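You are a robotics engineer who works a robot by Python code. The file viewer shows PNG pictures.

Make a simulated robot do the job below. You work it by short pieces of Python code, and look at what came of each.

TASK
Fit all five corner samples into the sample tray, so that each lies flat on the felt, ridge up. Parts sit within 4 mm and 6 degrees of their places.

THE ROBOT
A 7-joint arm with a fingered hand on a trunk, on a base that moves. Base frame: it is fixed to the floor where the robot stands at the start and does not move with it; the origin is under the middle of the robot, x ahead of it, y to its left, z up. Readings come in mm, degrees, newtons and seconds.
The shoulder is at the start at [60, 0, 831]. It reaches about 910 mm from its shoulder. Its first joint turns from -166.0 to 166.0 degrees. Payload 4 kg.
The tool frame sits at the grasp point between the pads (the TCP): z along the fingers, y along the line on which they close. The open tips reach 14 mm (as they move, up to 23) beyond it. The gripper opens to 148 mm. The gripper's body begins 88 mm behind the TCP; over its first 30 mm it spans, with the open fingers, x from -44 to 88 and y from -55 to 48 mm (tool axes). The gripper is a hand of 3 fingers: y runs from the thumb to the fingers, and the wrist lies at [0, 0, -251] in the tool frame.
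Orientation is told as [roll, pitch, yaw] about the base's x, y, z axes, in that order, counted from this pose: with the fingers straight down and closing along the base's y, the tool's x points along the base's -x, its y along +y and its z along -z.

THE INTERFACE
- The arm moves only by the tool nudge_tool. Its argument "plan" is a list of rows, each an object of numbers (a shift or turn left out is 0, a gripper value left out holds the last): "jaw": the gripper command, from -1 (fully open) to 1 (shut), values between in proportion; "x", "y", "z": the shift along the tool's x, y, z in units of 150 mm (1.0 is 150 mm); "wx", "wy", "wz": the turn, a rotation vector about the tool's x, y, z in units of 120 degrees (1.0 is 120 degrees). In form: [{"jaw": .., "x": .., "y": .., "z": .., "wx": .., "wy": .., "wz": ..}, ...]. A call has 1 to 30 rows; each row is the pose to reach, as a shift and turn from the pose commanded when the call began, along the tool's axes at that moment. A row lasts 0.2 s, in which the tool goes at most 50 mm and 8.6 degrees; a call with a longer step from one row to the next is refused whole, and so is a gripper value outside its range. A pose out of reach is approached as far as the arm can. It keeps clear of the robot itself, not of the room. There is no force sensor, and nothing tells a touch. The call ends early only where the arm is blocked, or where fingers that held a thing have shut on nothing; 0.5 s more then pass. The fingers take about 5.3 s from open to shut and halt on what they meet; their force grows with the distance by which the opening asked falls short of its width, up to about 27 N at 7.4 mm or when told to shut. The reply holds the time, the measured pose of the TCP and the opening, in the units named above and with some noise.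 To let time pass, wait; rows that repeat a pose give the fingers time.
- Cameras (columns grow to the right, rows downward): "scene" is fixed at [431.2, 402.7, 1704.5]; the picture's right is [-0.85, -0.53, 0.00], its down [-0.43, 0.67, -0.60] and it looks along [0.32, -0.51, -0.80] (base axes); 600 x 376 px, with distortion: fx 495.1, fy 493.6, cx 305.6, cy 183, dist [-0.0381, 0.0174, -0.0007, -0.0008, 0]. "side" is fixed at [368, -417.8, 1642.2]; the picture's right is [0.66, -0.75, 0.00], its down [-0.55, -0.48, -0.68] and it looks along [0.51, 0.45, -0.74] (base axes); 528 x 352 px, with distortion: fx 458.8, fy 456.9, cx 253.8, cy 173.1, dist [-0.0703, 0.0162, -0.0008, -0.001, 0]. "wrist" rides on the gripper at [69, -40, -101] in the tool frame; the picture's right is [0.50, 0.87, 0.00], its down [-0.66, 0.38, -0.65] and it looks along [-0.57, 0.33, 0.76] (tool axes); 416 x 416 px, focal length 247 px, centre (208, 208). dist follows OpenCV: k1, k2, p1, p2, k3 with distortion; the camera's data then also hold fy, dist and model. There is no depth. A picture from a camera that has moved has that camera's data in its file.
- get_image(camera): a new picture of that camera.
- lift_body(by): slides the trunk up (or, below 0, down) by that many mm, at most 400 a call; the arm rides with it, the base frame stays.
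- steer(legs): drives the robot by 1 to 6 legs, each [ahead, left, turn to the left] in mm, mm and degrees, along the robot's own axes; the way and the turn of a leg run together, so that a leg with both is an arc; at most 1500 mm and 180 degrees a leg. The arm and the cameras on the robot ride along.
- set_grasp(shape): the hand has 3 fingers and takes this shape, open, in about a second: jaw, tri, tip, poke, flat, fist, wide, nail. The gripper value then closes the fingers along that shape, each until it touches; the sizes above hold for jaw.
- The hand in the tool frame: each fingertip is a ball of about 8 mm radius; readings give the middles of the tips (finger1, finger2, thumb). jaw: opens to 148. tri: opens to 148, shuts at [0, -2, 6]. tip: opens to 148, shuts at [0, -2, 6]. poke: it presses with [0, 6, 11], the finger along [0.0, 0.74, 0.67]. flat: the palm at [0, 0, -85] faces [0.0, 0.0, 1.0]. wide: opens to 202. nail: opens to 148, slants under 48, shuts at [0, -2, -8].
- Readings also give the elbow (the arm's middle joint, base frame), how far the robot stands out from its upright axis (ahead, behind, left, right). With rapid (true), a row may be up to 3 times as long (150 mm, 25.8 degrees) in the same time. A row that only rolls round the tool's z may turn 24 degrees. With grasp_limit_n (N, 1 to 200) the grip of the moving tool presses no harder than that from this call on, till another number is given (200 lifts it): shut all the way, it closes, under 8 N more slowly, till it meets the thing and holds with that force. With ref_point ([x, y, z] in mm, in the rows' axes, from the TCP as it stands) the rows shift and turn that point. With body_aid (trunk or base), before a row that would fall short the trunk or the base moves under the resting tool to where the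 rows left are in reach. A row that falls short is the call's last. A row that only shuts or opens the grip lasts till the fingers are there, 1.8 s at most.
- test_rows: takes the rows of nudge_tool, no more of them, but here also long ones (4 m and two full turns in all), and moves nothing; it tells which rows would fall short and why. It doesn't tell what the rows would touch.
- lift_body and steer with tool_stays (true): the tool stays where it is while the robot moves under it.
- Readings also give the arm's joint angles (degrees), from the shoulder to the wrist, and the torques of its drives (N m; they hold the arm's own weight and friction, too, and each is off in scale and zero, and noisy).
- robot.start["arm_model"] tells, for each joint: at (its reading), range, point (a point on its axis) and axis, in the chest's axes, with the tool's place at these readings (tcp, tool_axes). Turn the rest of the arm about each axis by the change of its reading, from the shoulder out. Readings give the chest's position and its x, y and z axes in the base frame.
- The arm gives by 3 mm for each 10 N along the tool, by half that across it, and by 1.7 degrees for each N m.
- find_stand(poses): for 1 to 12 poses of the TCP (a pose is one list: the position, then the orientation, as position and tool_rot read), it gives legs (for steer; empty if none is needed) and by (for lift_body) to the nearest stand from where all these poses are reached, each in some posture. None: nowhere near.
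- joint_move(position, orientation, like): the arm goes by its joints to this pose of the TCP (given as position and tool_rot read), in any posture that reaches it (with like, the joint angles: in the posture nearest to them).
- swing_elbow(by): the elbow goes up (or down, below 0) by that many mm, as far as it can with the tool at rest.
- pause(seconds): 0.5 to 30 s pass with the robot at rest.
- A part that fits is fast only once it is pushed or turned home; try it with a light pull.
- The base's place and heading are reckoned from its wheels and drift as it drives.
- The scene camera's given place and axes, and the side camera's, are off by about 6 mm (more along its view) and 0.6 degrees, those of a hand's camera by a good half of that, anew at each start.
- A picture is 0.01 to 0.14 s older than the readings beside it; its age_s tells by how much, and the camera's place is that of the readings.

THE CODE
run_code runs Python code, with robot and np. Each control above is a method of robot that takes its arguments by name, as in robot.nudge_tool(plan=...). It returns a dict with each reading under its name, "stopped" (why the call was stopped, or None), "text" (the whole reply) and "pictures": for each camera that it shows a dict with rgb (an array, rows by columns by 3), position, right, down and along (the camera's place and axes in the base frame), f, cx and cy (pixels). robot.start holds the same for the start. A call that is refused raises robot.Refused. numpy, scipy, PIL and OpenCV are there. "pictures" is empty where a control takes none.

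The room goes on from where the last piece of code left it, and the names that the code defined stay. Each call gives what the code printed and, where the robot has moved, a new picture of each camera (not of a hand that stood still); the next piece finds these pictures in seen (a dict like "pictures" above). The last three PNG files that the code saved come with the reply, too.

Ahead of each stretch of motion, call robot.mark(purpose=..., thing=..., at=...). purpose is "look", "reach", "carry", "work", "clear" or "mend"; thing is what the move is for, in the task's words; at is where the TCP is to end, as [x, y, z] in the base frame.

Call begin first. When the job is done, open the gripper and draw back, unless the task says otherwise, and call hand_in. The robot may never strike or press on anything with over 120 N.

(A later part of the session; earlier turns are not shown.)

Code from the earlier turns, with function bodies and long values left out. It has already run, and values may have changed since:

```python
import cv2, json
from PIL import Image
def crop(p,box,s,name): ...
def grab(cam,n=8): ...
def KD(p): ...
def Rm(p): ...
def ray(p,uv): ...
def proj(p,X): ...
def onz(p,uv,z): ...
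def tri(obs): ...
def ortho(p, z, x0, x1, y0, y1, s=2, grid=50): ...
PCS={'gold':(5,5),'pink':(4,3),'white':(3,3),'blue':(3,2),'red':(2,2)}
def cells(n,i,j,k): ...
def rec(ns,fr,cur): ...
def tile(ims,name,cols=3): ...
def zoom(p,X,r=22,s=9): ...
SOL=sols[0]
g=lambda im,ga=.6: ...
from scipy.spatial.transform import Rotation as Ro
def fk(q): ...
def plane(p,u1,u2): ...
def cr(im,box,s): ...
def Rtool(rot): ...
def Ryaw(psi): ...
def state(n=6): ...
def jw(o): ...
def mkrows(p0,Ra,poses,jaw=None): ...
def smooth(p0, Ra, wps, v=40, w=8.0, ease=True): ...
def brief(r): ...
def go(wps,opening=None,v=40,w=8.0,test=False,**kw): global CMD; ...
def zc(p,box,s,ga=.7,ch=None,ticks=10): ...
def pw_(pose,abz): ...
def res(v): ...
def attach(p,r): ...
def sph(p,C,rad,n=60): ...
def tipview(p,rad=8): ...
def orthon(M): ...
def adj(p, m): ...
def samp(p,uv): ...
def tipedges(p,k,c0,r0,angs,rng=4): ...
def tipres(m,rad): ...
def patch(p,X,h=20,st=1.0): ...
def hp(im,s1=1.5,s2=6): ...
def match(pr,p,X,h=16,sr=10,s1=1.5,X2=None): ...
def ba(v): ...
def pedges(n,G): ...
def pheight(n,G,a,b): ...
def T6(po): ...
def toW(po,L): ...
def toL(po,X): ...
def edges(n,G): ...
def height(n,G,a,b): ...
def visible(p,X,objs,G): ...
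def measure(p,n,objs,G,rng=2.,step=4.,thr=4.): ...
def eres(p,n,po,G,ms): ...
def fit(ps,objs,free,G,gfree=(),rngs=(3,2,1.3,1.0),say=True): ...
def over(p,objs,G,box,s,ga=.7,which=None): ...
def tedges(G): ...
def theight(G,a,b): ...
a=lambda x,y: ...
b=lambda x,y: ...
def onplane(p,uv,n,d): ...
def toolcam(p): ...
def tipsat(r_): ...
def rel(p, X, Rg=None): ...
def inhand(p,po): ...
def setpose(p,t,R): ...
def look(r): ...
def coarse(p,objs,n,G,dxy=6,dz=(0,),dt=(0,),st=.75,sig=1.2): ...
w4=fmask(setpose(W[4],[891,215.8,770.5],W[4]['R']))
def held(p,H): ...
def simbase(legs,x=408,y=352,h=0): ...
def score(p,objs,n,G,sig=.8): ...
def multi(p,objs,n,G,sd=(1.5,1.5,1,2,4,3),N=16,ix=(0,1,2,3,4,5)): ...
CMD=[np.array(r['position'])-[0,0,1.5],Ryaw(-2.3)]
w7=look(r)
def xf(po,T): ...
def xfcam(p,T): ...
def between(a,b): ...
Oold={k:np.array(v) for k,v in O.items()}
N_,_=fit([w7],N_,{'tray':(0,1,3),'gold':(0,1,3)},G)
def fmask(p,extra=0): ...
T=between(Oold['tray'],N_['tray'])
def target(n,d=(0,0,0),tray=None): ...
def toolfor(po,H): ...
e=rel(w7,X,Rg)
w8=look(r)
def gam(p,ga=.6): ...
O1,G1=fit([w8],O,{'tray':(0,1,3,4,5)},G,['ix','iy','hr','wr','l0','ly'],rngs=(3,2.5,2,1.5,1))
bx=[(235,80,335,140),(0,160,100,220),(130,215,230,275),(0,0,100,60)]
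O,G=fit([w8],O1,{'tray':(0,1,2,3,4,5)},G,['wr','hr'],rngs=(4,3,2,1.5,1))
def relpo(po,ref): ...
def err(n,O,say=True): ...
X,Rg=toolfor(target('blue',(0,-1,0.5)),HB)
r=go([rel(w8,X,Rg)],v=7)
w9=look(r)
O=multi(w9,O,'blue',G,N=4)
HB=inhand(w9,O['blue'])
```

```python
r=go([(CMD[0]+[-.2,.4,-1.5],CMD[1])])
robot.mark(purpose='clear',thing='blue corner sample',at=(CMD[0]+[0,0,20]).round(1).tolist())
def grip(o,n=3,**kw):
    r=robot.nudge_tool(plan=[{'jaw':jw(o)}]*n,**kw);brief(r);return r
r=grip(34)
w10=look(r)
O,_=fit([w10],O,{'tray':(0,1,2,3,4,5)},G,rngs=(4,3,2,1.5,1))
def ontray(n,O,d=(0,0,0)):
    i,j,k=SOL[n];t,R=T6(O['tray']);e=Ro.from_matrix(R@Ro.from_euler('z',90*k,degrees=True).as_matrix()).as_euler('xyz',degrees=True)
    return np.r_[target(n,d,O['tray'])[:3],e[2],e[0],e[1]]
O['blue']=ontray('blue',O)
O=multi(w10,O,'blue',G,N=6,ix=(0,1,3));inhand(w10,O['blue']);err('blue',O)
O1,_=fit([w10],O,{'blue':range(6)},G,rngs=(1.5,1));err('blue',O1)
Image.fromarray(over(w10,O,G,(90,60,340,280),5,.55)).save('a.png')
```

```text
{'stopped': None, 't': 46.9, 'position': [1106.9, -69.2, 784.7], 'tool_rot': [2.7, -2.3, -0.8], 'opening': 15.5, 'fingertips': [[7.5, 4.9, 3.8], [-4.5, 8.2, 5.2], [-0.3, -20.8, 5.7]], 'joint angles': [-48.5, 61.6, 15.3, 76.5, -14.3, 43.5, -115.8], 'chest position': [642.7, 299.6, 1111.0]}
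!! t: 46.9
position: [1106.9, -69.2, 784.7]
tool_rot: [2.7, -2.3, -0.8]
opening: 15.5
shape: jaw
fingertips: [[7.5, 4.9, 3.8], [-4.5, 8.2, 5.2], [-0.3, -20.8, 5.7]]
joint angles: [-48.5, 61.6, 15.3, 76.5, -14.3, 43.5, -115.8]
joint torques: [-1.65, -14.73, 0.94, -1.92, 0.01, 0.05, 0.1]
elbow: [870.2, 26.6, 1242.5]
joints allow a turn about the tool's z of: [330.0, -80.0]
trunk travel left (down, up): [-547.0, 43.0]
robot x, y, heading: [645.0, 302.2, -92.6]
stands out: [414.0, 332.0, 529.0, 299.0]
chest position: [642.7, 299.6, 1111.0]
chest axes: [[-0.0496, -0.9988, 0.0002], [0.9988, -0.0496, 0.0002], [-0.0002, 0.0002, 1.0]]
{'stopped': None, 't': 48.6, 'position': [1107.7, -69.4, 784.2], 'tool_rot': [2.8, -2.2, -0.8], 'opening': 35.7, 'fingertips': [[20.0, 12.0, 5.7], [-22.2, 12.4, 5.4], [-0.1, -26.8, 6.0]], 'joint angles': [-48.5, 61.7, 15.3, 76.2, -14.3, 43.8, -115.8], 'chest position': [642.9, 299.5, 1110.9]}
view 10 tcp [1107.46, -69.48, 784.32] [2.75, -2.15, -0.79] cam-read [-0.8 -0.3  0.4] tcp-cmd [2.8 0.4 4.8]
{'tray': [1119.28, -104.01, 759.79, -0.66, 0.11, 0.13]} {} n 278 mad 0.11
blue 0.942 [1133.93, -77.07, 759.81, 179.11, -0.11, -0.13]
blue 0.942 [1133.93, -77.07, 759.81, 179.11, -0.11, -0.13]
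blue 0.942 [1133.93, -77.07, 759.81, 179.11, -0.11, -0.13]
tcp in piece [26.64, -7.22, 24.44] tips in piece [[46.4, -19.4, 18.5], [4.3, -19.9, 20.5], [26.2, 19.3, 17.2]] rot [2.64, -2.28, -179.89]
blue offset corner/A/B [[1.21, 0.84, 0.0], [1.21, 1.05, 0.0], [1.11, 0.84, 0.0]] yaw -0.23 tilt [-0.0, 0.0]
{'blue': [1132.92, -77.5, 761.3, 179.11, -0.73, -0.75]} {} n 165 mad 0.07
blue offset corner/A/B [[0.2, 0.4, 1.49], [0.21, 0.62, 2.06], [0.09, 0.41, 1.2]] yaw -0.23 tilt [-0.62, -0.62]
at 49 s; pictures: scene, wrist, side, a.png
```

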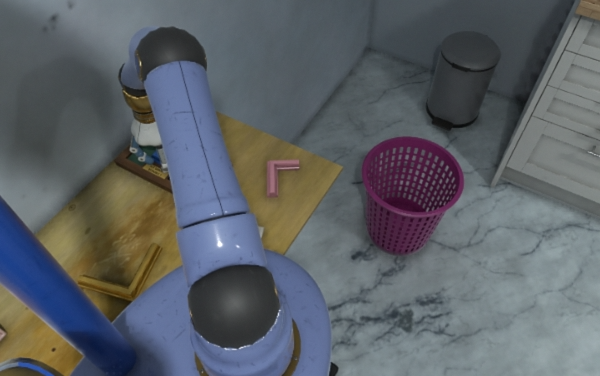

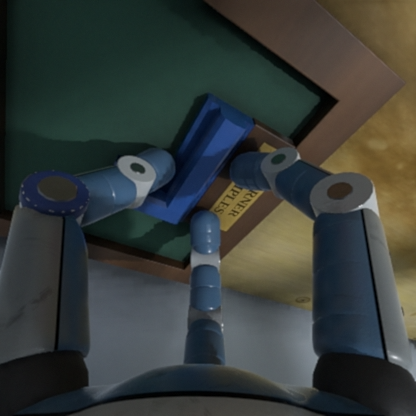

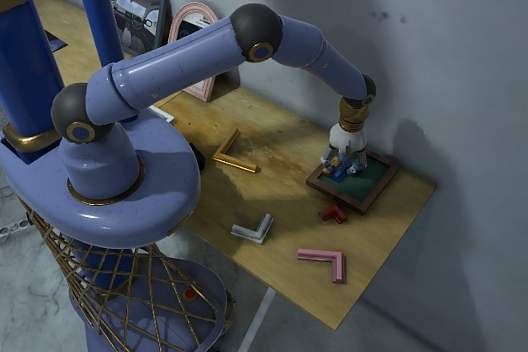

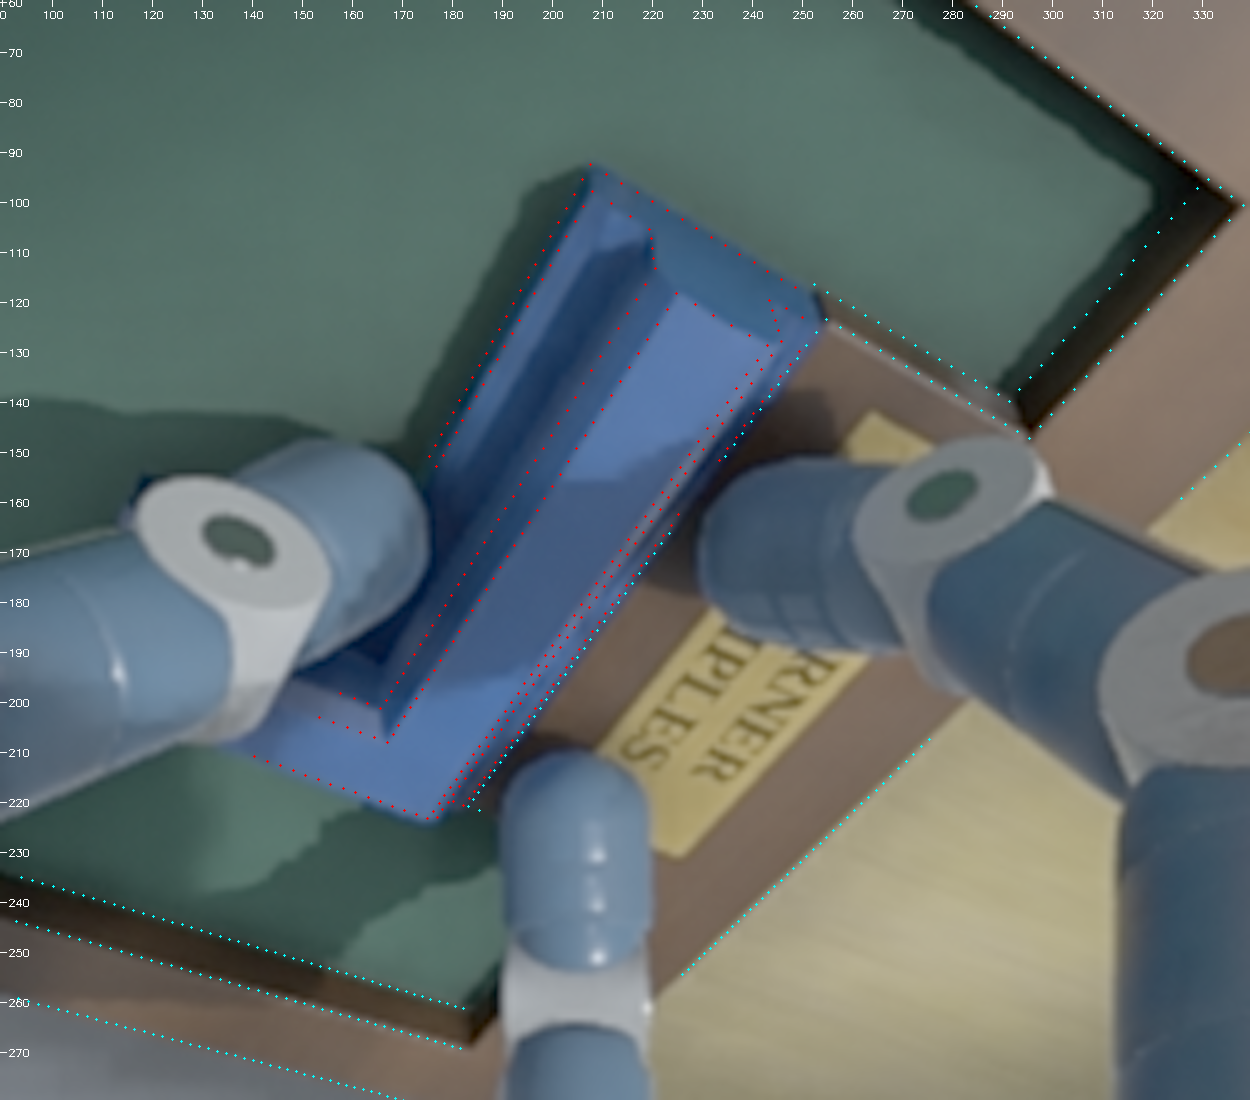

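```python
def edgerep(p,n,O,G,rng=2):
    ms=measure(p,n,O,G,rng,2.5,1.5);E=edges(n,G)
    for k in np.unique(ms[:,0]).astype(int):
        m=ms[ms[:,0]==k].copy();w_=m[:,6].mean();m[:,6]=1;e=eres(p,n,O[n],G,m)
        print(k,np.round(E[k][0],1),np.round(E[k][1],1),len(m),'w%.2f'%w_,'res px med %.2f sd %.2f'%(np.median(e),e.std()),'n',m[0,4:6])
edgerep(w10,'tray',O,G)
O1,G1=fit([w10],O,{'blue':(0,1,3)},G,['c','hw','hf','rw','hs','tw','H'],rngs=(1.5,1));err('blue',O1)
tile([zc(w10,(235,105,300,155),9,.5),zc(w10,(150,205,215,275),8,.5),zc(w10,(295,75,360,125),9,.4),zc(w10,(0,180,65,230),9,.4)],'a.png',2)
```

```text
0 [-52.1  66.1   0. ] [-79.2  66.1   0. ] 8 w0.52 res px med 0.17 sd 0.45 n [0.7 0.7]
2 [-79.2 -66.1   0. ] [ 79.2 -66.1   0. ] 34 w0.88 res px med 0.01 sd 0.22 n [-1. -0.]
3 [ 79.2 -66.1   0. ] [79.2 66.1  0. ] 29 w0.96 res px med -0.13 sd 0.07 n [-0.3  1. ]
5 [-52.1  66.1   7.8] [-79.2  66.1   7.8] 9 w1.00 res px med -0.21 sd 0.06 n [0.7 0.7]
6 [-79.2  66.1   7.8] [-79.2 -66.1   7.8] 26 w1.00 res px med 0.00 sd 0.28 n [ 0.6 -0.8]
8 [ 79.2 -66.1   7.8] [79.2 66.1  7.8] 29 w1.00 res px med 0.23 sd 0.25 n [-0.3  1. ]
10 [-52.1  66.1   0. ] [-52.1  39.8   0. ] 9 w0.91 res px med 0.12 sd 0.14 n [ 0.5 -0.9]
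13 [-52.1  66.1   7.7] [-52.1  39.8   7.7] 9 w1.00 res px med -0.30 sd 0.08 n [ 0.5 -0.9]
14 [-52.1  39.8   7.7] [25.8 39.8  7.7] 26 w0.98 res px med -0.24 sd 0.28 n [-0.8 -0.6]
16 [98.9 85.7  7.8] [-98.9  85.7   7.8] 41 w0.60 res px med 0.10 sd 0.12 n [0.7 0.7]
17 [-98.9  85.7   7.8] [-98.9 -85.7   7.8] 21 w0.59 res px med -0.09 sd 0.17 n [ 0.7 -0.7]
19 [ 98.9 -85.7   7.8] [98.9 85.7  7.8] 32 w0.44 res px med 0.03 sd 0.10 n [-0.3  1. ]
{'blue': [1133.38, -77.7, 759.81, 178.84, -0.11, -0.13]} {'c': 26.15, 'hw': 12.8, 'hf': 8.3, 'rw': 6.87, 'hs': 17.33, 'tw': 4.68, 'H': 20.04} n 165 mad 0.05
blue offset corner/A/B [[0.67, 0.21, 0.0], [0.67, 0.67, 0.0], [0.44, 0.21, 0.0]] yaw -0.5 tilt [-0.0, 0.0]
at 49 s; pictures: a.png
```

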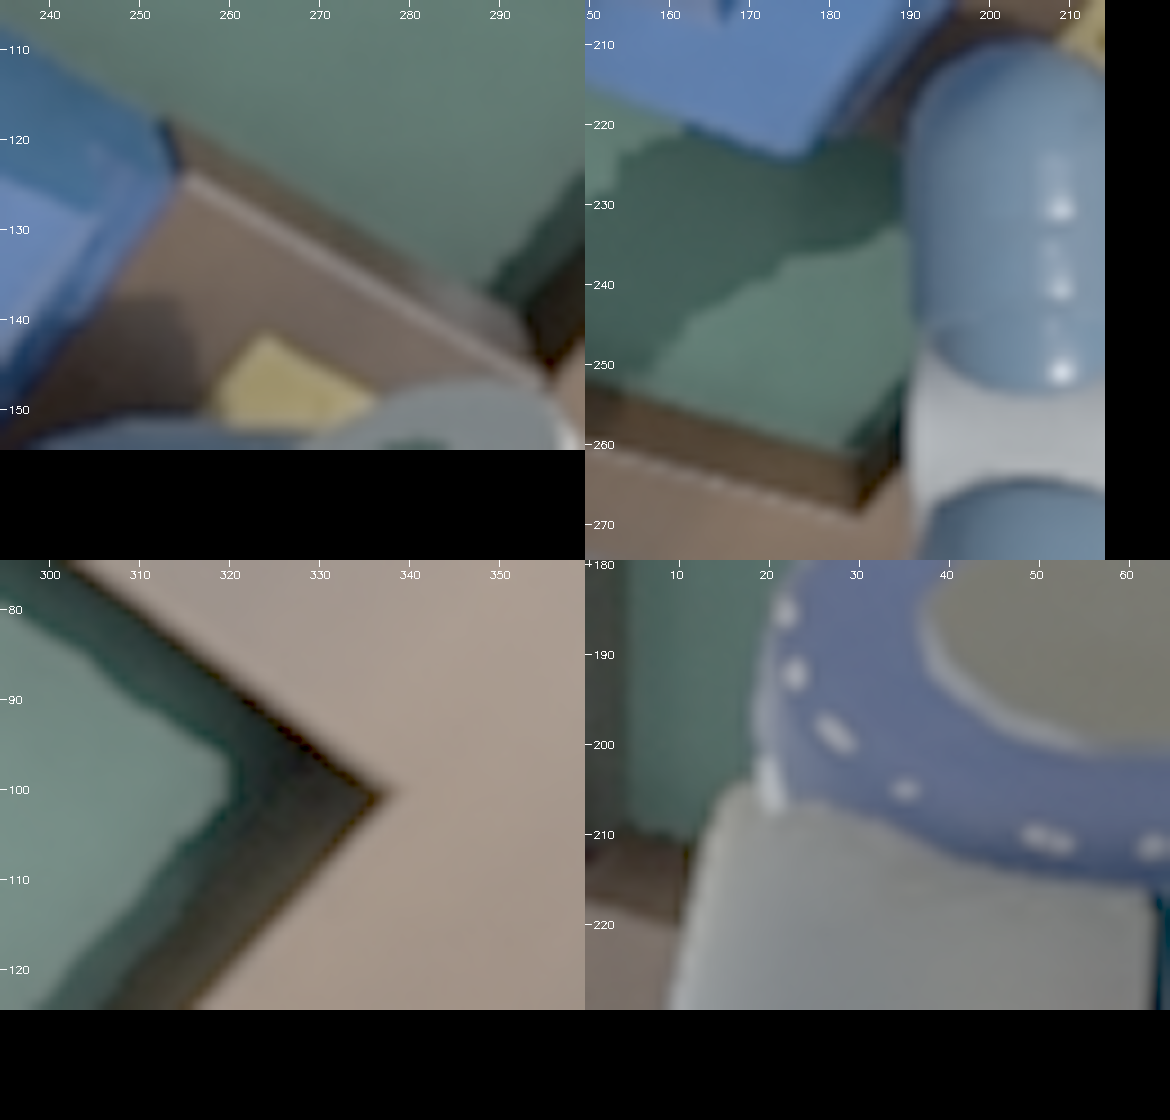

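```python
ZB=1.4
O['blue']=ontray('blue',O,(0,0,ZB));O,_=fit([w10],O,{'blue':(0,1,3)},G);err('blue',O)
INT={'blue':relpo(O['blue'],O['tray'])}
print('table far edge',onz(w8,[(240,280),(280,292),(400,337)],747.5))
TRAY=np.array([1119.2,-103.8,759.6,-.56,0,0]);ZT=748.5
T=between(Oold['tray'],TRAY)
for n in('gold','pink','white','red'):O[n]=xf(Oold[n],T);O[n][2]=ZT
psi=O['gold'][3]+90;gp=toW(O['gold'],[[-6,43,20.5]])[0];print(gp,psi)
OFF=np.array([1.5,0,2.])
robot.mark(purpose='reach',thing='gold corner sample',at=gp.round(1).tolist())
r=go([(CMD[0]+[0,0,22],CMD[1]),(CMD[0]+[-12,30,40],Ryaw(0)),(gp+[8,-25,45]-OFF,Ryaw(psi)),(gp+[0,0,22]-OFF,Ryaw(psi))],v=36)
w11=look(r)
O=coarse(w11,O,'gold',G,8,(-1.5,0,1.5),(-1,0,1),1);O,_=fit([w11],O,{'gold':(0,1,2,3)},G);inhand(w11,O['gold'])
Image.fromarray(over(w11,O,G,(0,0,416,340),3,which=['gold'])).save('a.png')
```

```text
{'blue': [1133.14, -77.62, 761.21, 178.94, -0.11, -0.13]} {} n 162 mad 0.1
blue offset corner/A/B [[0.42, 0.29, 1.4], [0.43, 0.65, 1.4], [0.24, 0.29, 1.4]] yaw -0.39 tilt [-0.0, 0.0]
table far edge [[1239.9   52.8  747.5]
 [1241.1  115.7  747.5]
 [1272.7  428.2  747.5]]
[996.7 240.3 769. ] 13.48000365445641
{'stopped': None, 't': 51.5, 'position': [996.1, 241.2, 791.6], 'tool_rot': [0.0, -0.2, 13.5], 'opening': 34.6, 'fingertips': [[21.8, 12.6, 6.3], [-22.0, 12.1, 6.0], [0.2, -25.6, 5.8]], 'joint angles': [-86.5, 40.2, 7.3, 126.3, -19.1, 14.3, -85.7], 'chest position': [643.1, 299.4, 1111.0]}
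view 11 tcp [996.25, 241.04, 791.45] [0.0, -0.13, 13.48] cam-read [ 0.5 -0.5 -0.5] tcp-cmd [1.1 0.7 2.4]
{'gold': [952.94, 224.23, 750.54, -76.58, 0.0, 0.0]} {} n 418 mad 0.07
tcp in piece [-6.3, 46.03, 40.91] tips in piece [[-18.9, 24.2, 34.6], [-18.4, 68.0, 35.0], [19.3, 45.9, 35.1]] rot [0.0, -0.13, 90.06]
at 51 s; pictures: scene, wrist, side, a.png
```

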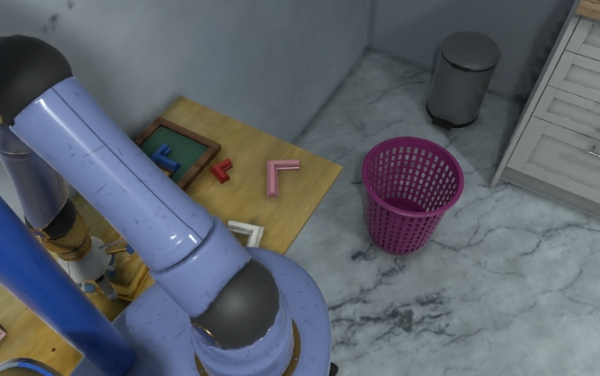

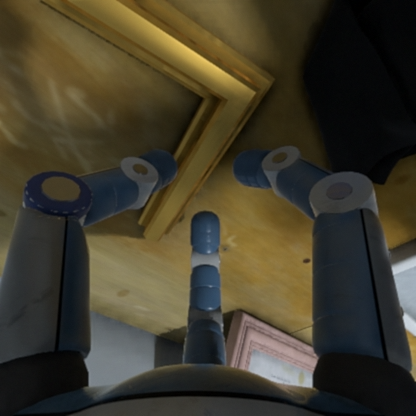

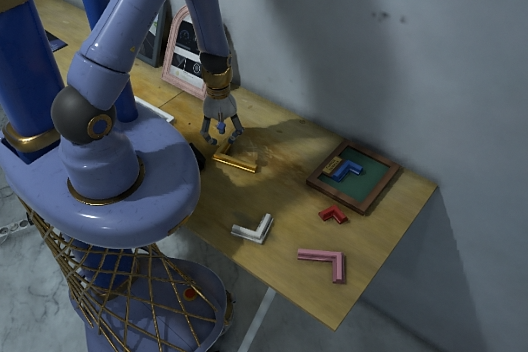

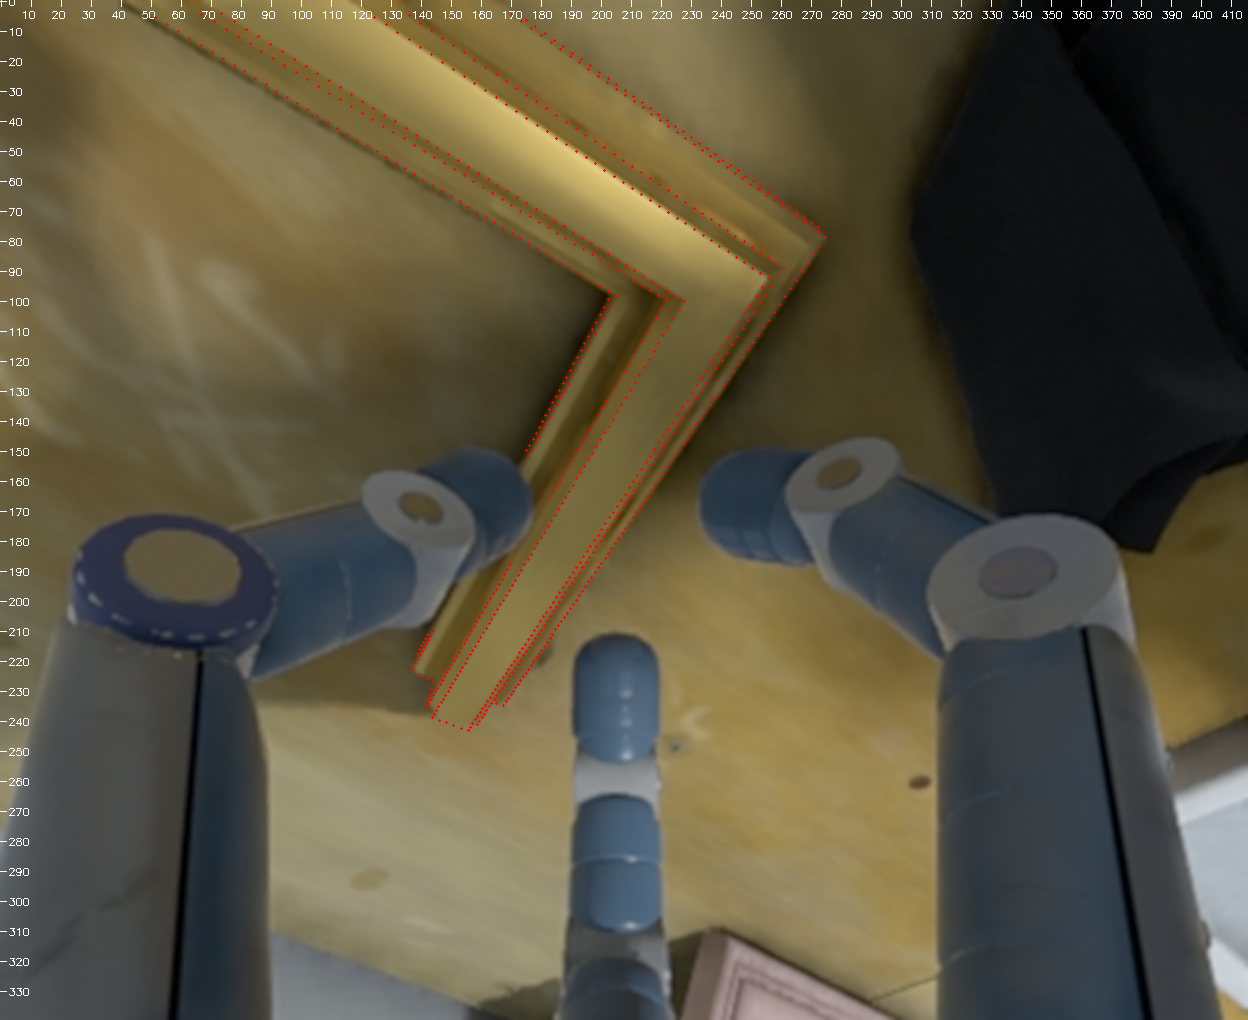

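```python
gp=toW(O['gold'],[[-5.5,42,18.8]])[0]
r=go([rel(w11,gp)],v=9)
r=grip(18.5,4,grasp_limit_n=10)
w12=look(r)
O=coarse(w12,O,'gold',G,5,(-1.5,0,1.5),(-1,0,1),1);O=multi(w12,O,'gold',G,sd=(1,1,1,1,2,1),N=5);HG=inhand(w12,O['gold'])
Image.fromarray(over(w12,O,G,(0,0,416,340),3,which=['gold'])).save('a.png')
```

```text
{'stopped': None, 't': 52.5, 'position': [992.1, 239.4, 768.8], 'tool_rot': [0.1, -0.2, 13.5], 'opening': 34.6, 'fingertips': [[21.8, 12.6, 6.3], [-22.0, 12.1, 6.0], [0.2, -25.6, 5.8]], 'joint angles': [-87.8, 43.7, 5.5, 126.2, -20.1, 10.7, -84.9], 'chest position': [643.0, 299.5, 1111.0]}
{'stopped': None, 't': 54.1, 'position': [992.2, 240.8, 768.7], 'tool_rot': [0.0, -0.2, 13.5], 'opening': 28.4, 'fingertips': [[14.2, 10.2, 3.5], [-13.7, 9.7, 4.2], [0.4, -22.8, 6.7]], 'joint angles': [-87.9, 43.5, 5.5, 126.3, -20.0, 10.8, -84.8], 'chest position': [642.9, 299.5, 1111.0]}
view 12 tcp [992.09, 240.47, 768.55] [0.02, -0.21, 13.48] cam-read [-0.4 -1.1 -0.5] tcp-cmd [0.7 1.8 1.7]
gold 0.935 [954.17, 224.37, 748.64, -76.54, 0.36, 0.03]
gold 0.935 [954.17, 224.37, 748.64, -76.54, 0.36, 0.03]
gold 0.889 [955.51, 225.1, 745.17, -76.83, 2.05, -1.03]
tcp in piece [-6.84, 40.75, 19.65] tips in piece [[-17.0, 26.5, 16.2], [-16.5, 54.4, 15.4], [16.0, 40.3, 13.0]] rot [-0.01, 0.15, 90.03]
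at 54 s; pictures: scene, wrist, side, a.png
```

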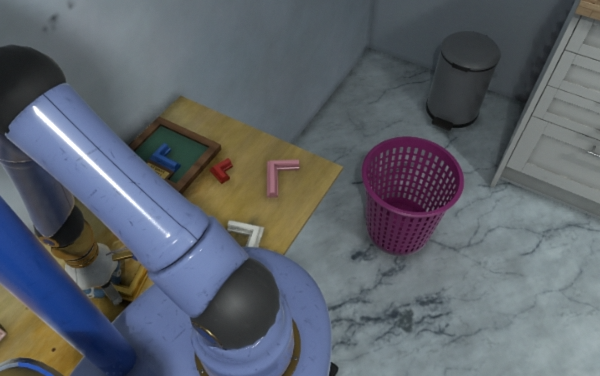

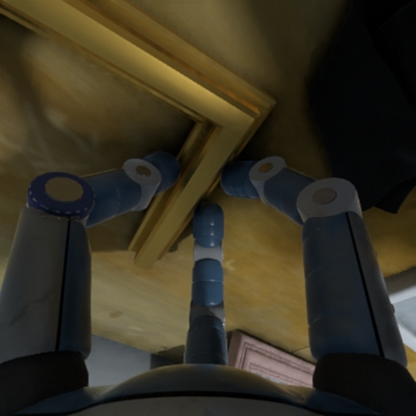

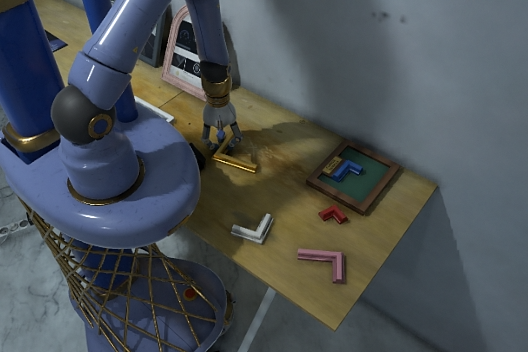

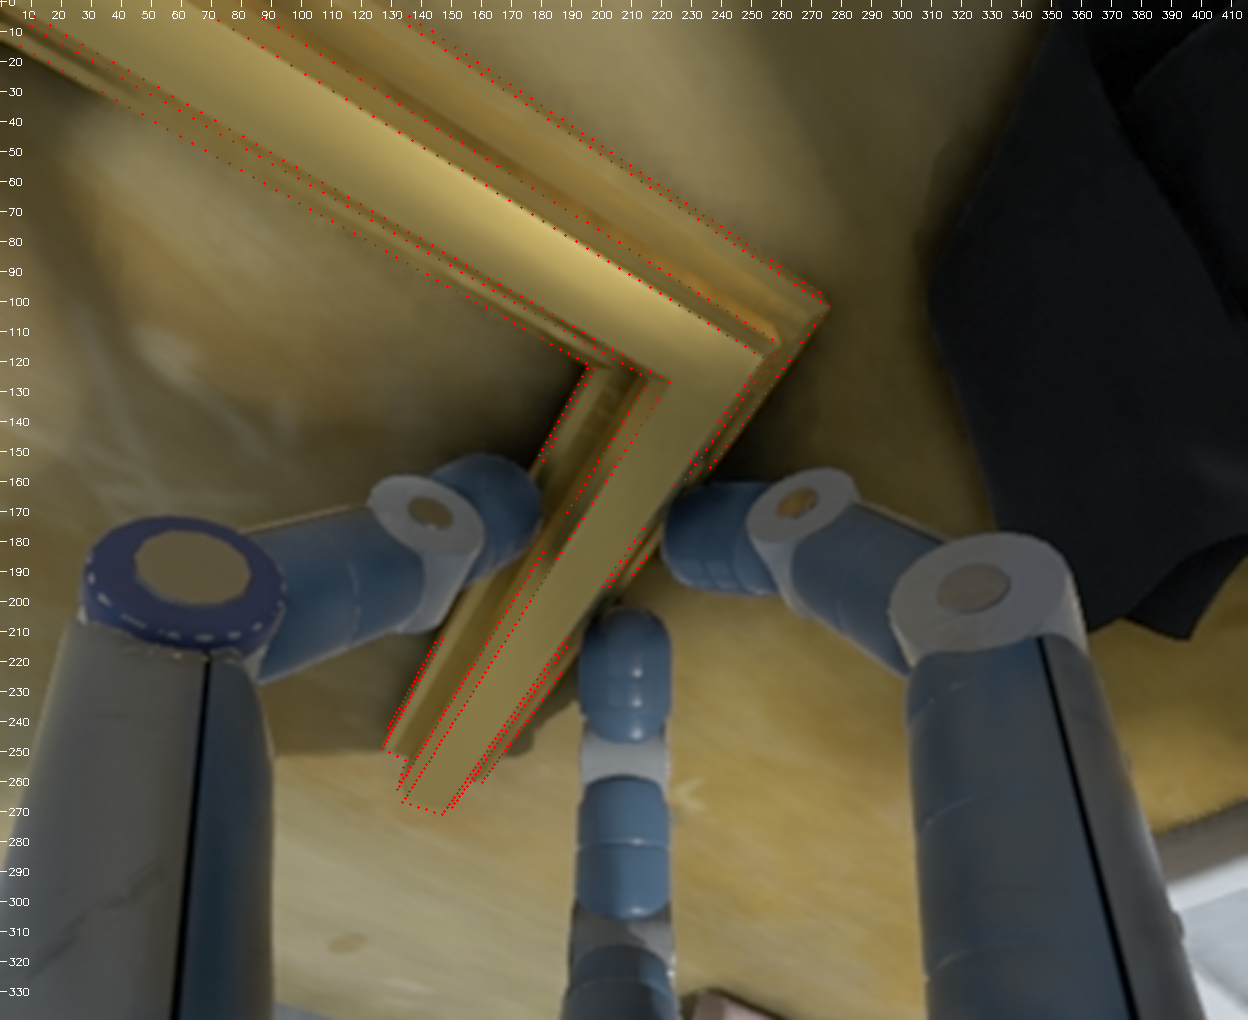

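```python
O['tray']=TRAY.copy()
robot.mark(purpose='carry',thing='gold corner sample',at=toolfor(target('gold',(0,0,ZB)),HG)[0].round(1).tolist())
r=go([(CMD[0]+[0,0,22],CMD[1])],v=7)
w13=look(r)
O['gold']=held(w13,HG);O=multi(w13,O,'gold',G,sd=(1,1,1,1,3,1.5),N=10);HG=inhand(w13,O['gold'])
Image.fromarray(over(w13,O,G,(0,0,416,340),3,which=['gold'])).save('a.png')
```

```text
{'stopped': 'stopped in row 5: the held thing left the tool; the commanded pose is now the measured one', 't': 55.5, 'position': [993.2, 239.9, 790.7], 'tool_rot': [0.1, -0.2, 13.5], 'opening': 17.1, 'fingertips': [[12.7, 7.2, 5.2], [-12.3, 6.3, 4.6], [0.3, -16.9, 4.5]], 'joint angles': [-86.3, 40.0, 7.3, 127.2, -19.8, 13.7, -85.2], 'chest position': [643.1, 299.4, 1111.0]}
!! t: 55.5
position: [993.2, 239.9, 790.7]
tool_rot: [0.1, -0.2, 13.5]
opening: 17.1
shape: jaw
fingertips: [[12.7, 7.2, 5.2], [-12.3, 6.3, 4.6], [0.3, -16.9, 4.5]]
joint angles: [-86.3, 40.0, 7.3, 127.2, -19.8, 13.7, -85.2]
joint torques: [-0.56, -12.8, 0.49, -2.17, -0.05, -0.02, 0.01]
elbow: [879.7, 217.1, 1347.9]
joints allow a turn about the tool's z of: [140.0, -130.0]
trunk travel left (down, up): [-547.0, 43.0]
robot x, y, heading: [645.0, 302.2, -92.6]
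stands out: [261.0, 332.0, 404.0, 299.0]
chest position: [643.1, 299.4, 1111.0]
chest axes: [[-0.0496, -0.9988, 0.0001], [0.9988, -0.0496, -0.0002], [0.0002, 0.0, 1.0]]
stopped in row 5: the held thing left the tool; the commanded pose is now the measured one
view 13 tcp [992.35, 239.72, 790.71] [0.08, -0.18, 13.53] cam-read [-2.8 -0.6  0. ] tcp-cmd [0.9 1.1 1.8]
gold 0.648 [957.5, 224.65, 757.21, -76.48, 1.01, -2.65]
gold 0.623 [953.13, 225.31, 760.2, -75.68, -5.26, 3.21]
gold 0.622 [956.37, 224.47, 763.26, -73.71, -2.51, 3.02]
tcp in piece [-4.96, 37.99, 33.11] tips in piece [[-12.4, 25.2, 28.4], [-11.5, 50.2, 28.6], [11.7, 37.6, 27.8]] rot [2.73, 0.82, 90.0]
at 56 s; pictures: scene, wrist, side, a.png
```

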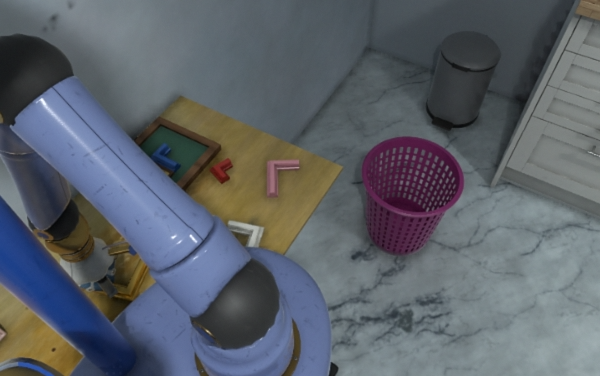

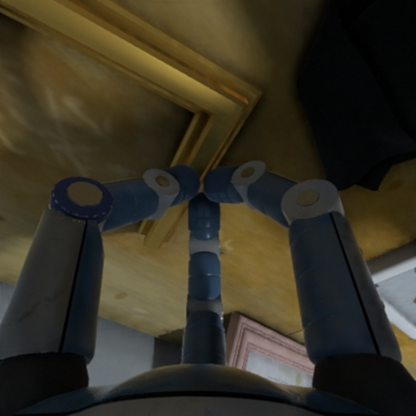

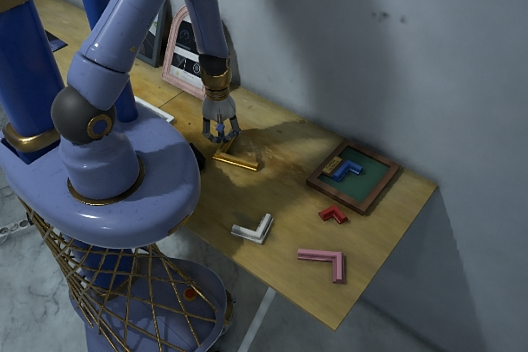

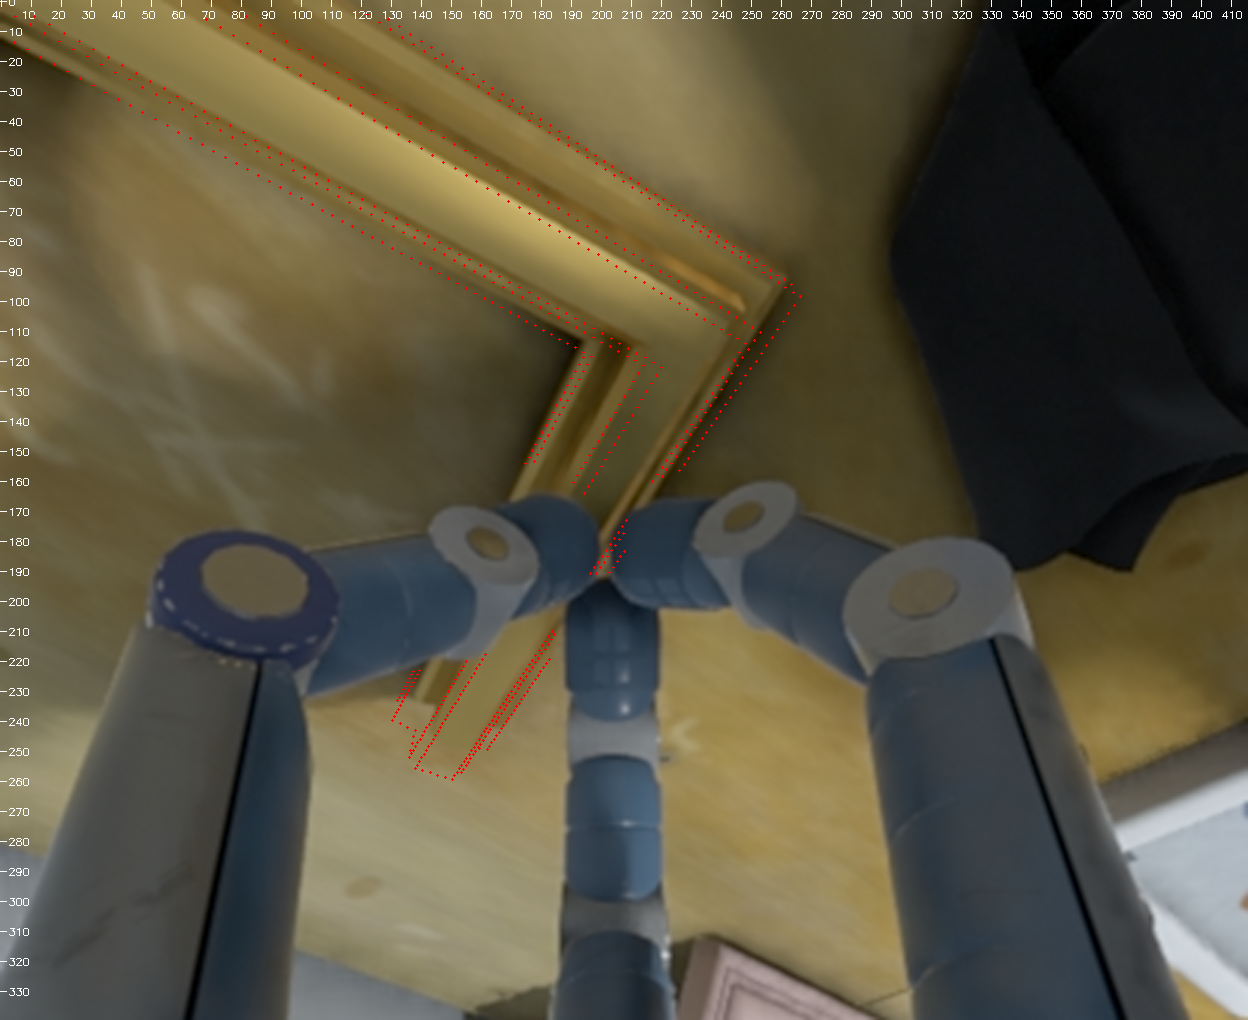

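```python
CMD=[np.array([992.8,239.9,790.7]),Rtool([.05,-.2,13.5])]
O['gold']=np.array([954,224,749.3,-76.5,0,0]);O=coarse(w13,O,'gold',G,8,(0,),(-3,-1.5,0,1.5,3),1);O,_=fit([w13],O,{'gold':(0,1,2,3)},G);inhand(w13,O['gold'])
def tipov(p,box,s):
    im=zc(p,box,s,.55)
    for t in p['tips']:
        for q in sph(p,p['tt']+p['Rt']@t,8): cv2.circle(im,tuple(((q-box[:2]+.5)*s).astype(int).tolist()),1,(255,0,0),-1)
    return im
bx=(135,135,255,230)
tile([tipov(p,bx,5) for p in(w4,w9,w12,w11)],'a.png',2)
Image.fromarray(over(w13,O,G,(0,0,416,340),2,which=['gold'])).save('b.png')
```

```text
{'gold': [957.77, 223.97, 749.79, -74.28, 0.0, 0.0]} {} n 411 mad 0.09
tcp in piece [-5.8, 37.55, 40.92] tips in piece [[-13.5, 25.2, 35.7], [-11.6, 50.1, 36.4], [11.1, 36.6, 36.4]] rot [0.08, -0.18, 87.81]
at 56 s; pictures: a.png, b.png
```

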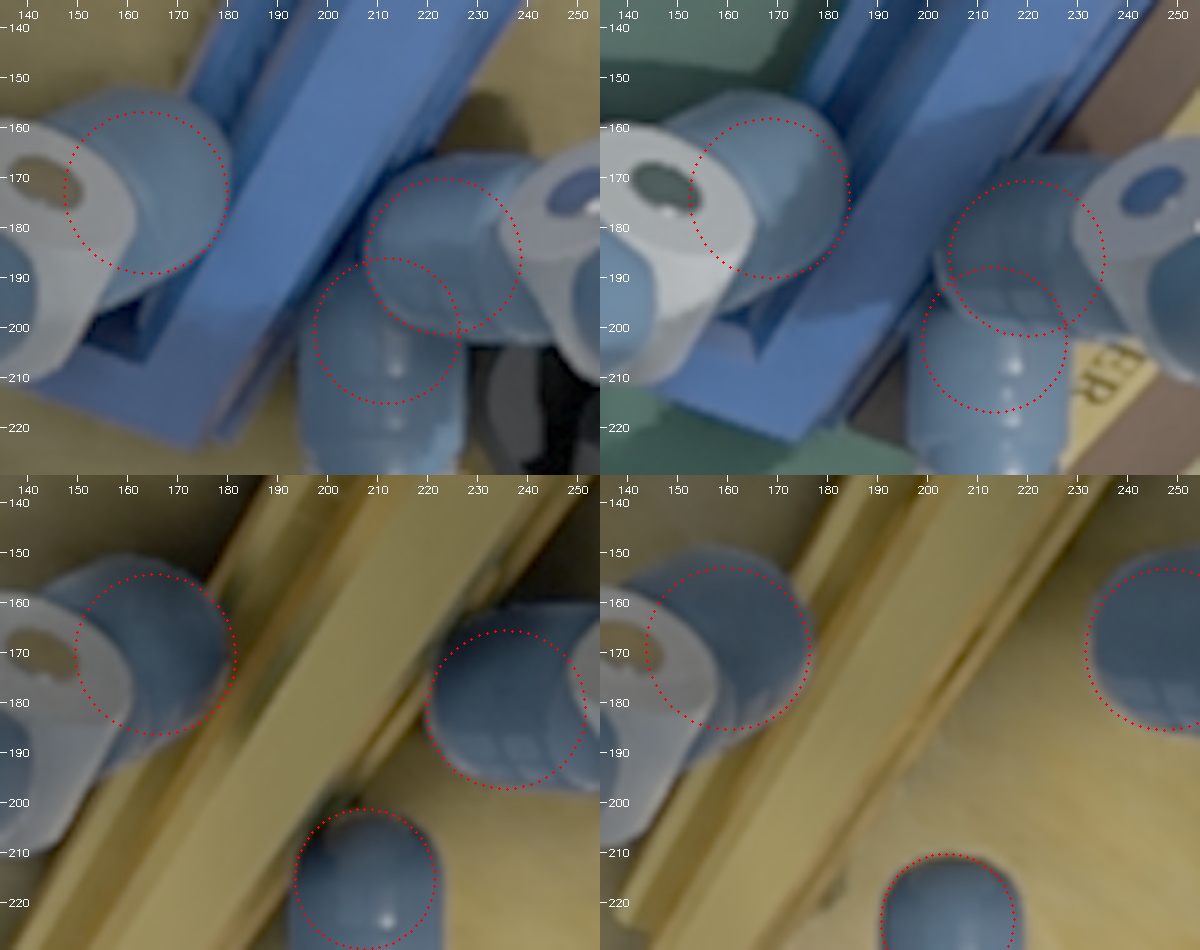

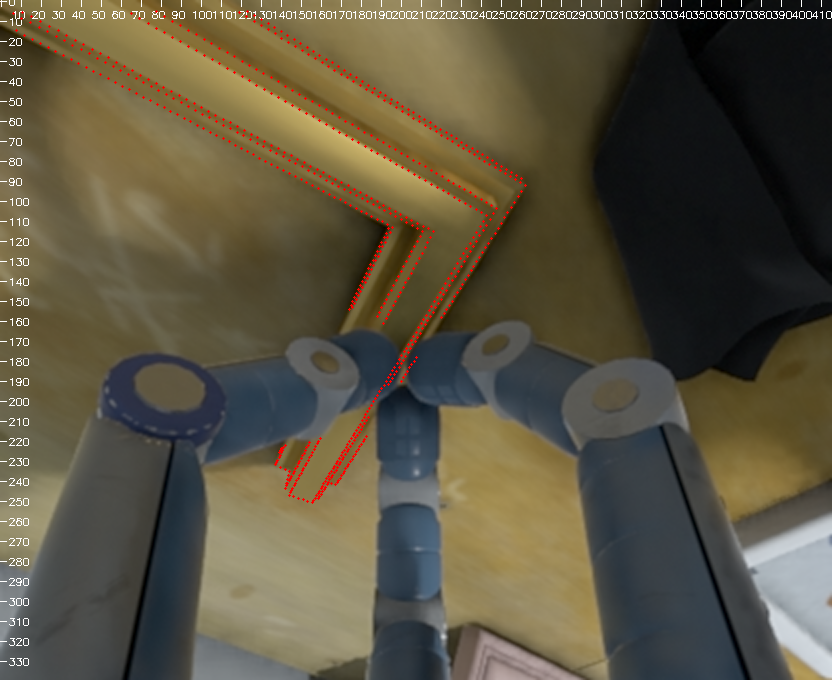

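```python
gp=toW(O['gold'],[[-8.5,40,20.6]])[0];Rg=Ryaw(O['gold'][3]+90)
robot.mark(purpose='mend',thing='gold corner sample',at=gp.round(1).tolist())
e=rel(w13,gp,Rg)
r=go([(e[0]+[0,0,15],e[1])],opening=31,v=3)
w14=look(r)
O=coarse(w14,O,'gold',G,3,(-1.5,0,1.5),(0,),1);O,_=fit([w14],O,{'gold':(0,1,2,3)},G);inhand(w14,O['gold'])
Image.fromarray(over(w14,O,G,(60,0,340,280),3,which=['gold'])).save('a.png')
```

```text
{'stopped': None, 't': 56.6, 'position': [993.8, 243.5, 783.3], 'tool_rot': [0.1, -0.1, 15.7], 'opening': 29.7, 'fingertips': [[20.1, 11.6, 5.8], [-19.6, 12.5, 5.5], [0.0, -22.7, 6.6]], 'joint angles': [-86.8, 41.2, 7.3, 126.5, -20.8, 13.4, -85.9], 'chest position': [643.1, 299.4, 1111.0]}
view 14 tcp [993.53, 243.58, 783.41] [0.04, -0.04, 15.73] cam-read [-0.9  0.3  0.4] tcp-cmd [-0.9  0.4 -2. ]
{'gold': [957.29, 224.14, 748.84, -74.2, 0.0, 0.0]} {} n 422 mad 0.09
tcp in piece [-8.85, 40.16, 34.57] tips in piece [[-20.5, 20.1, 28.8], [-21.3, 59.8, 29.1], [13.8, 40.1, 28.0]] rot [0.04, -0.04, 89.93]
at 57 s; pictures: scene, wrist, side, a.png
```

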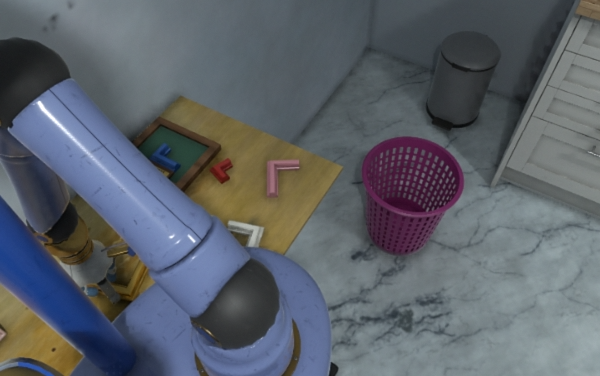

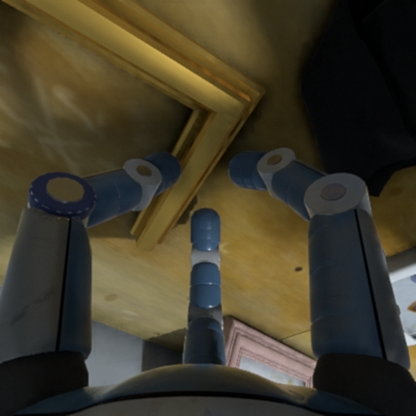

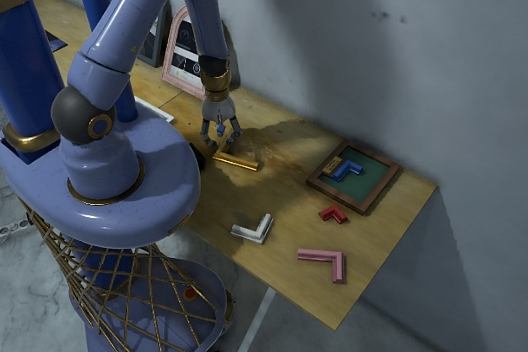

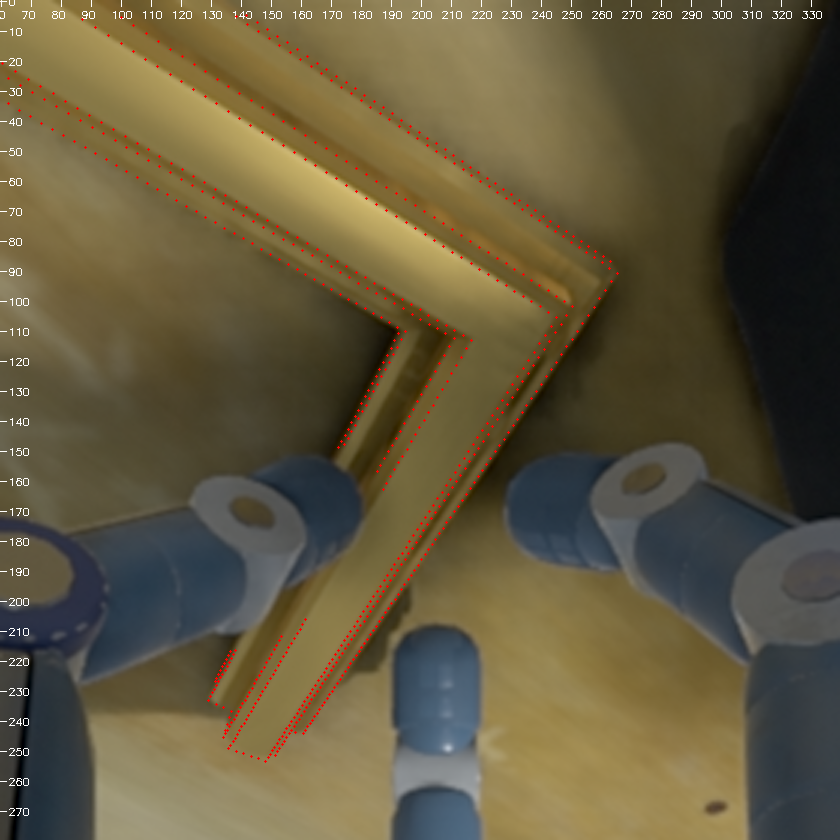

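```python
gp=toW(O['gold'],[[-8.5,40,21.0]])[0]
r=go([rel(w14,gp)],v=6)
r=grip(17,5,grasp_limit_n=10)
w15=look(r)
O=coarse(w15,O,'gold',G,5,(-1.5,0,1.5),(-1,0,1),1);O=multi(w15,O,'gold',G,sd=(1,1,1,1,2,1),N=5);HG=inhand(w15,O['gold'])
Image.fromarray(over(w15,O,G,(60,0,340,280),3,which=['gold'])).save('a.png');tile([tipov(p,bx,5) for p in(w4,w15)],'b.png',2)
```

```text
{'stopped': None, 't': 57.7, 'position': [993.8, 241.3, 771.1], 'tool_rot': [0.1, 0.0, 15.9], 'opening': 30.1, 'fingertips': [[20.1, 11.6, 5.8], [-19.6, 12.5, 5.5], [0.0, -22.7, 6.6]], 'joint angles': [-87.5, 43.4, 6.3, 125.9, -21.4, 11.7, -85.5], 'chest position': [643.1, 299.4, 1111.0]}
{'stopped': None, 't': 59.3, 'position': [993.9, 241.4, 771.1], 'tool_rot': [0.0, -0.1, 15.8], 'opening': 22.7, 'fingertips': [[6.9, 8.4, 1.9], [-6.5, 6.9, 0.5], [0.4, -17.1, 4.2]], 'joint angles': [-87.6, 43.4, 6.2, 125.9, -21.4, 11.6, -85.5], 'chest position': [643.1, 299.4, 1111.0]}
view 15 tcp [993.68, 241.43, 771.14] [-0.0, -0.06, 15.73] cam-read [-0.7  0.1  0.1] tcp-cmd [-0.7 -1.4 -0.7]
gold 0.907 [956.46, 226.43, 749.54, -75.18, 0.37, -0.09]
gold 0.907 [956.46, 226.43, 749.54, -75.18, 0.37, -0.09]
gold 0.873 [957.89, 227.55, 744.68, -75.59, 1.72, -1.89]
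tcp in piece [-4.95, 39.96, 21.34] tips in piece [[-13.2, 32.9, 19.5], [-12.0, 46.3, 20.8], [12.1, 39.8, 17.1]] rot [0.09, 0.31, 90.91]
at 59 s; pictures: scene, wrist, side, a.png, b.png
```

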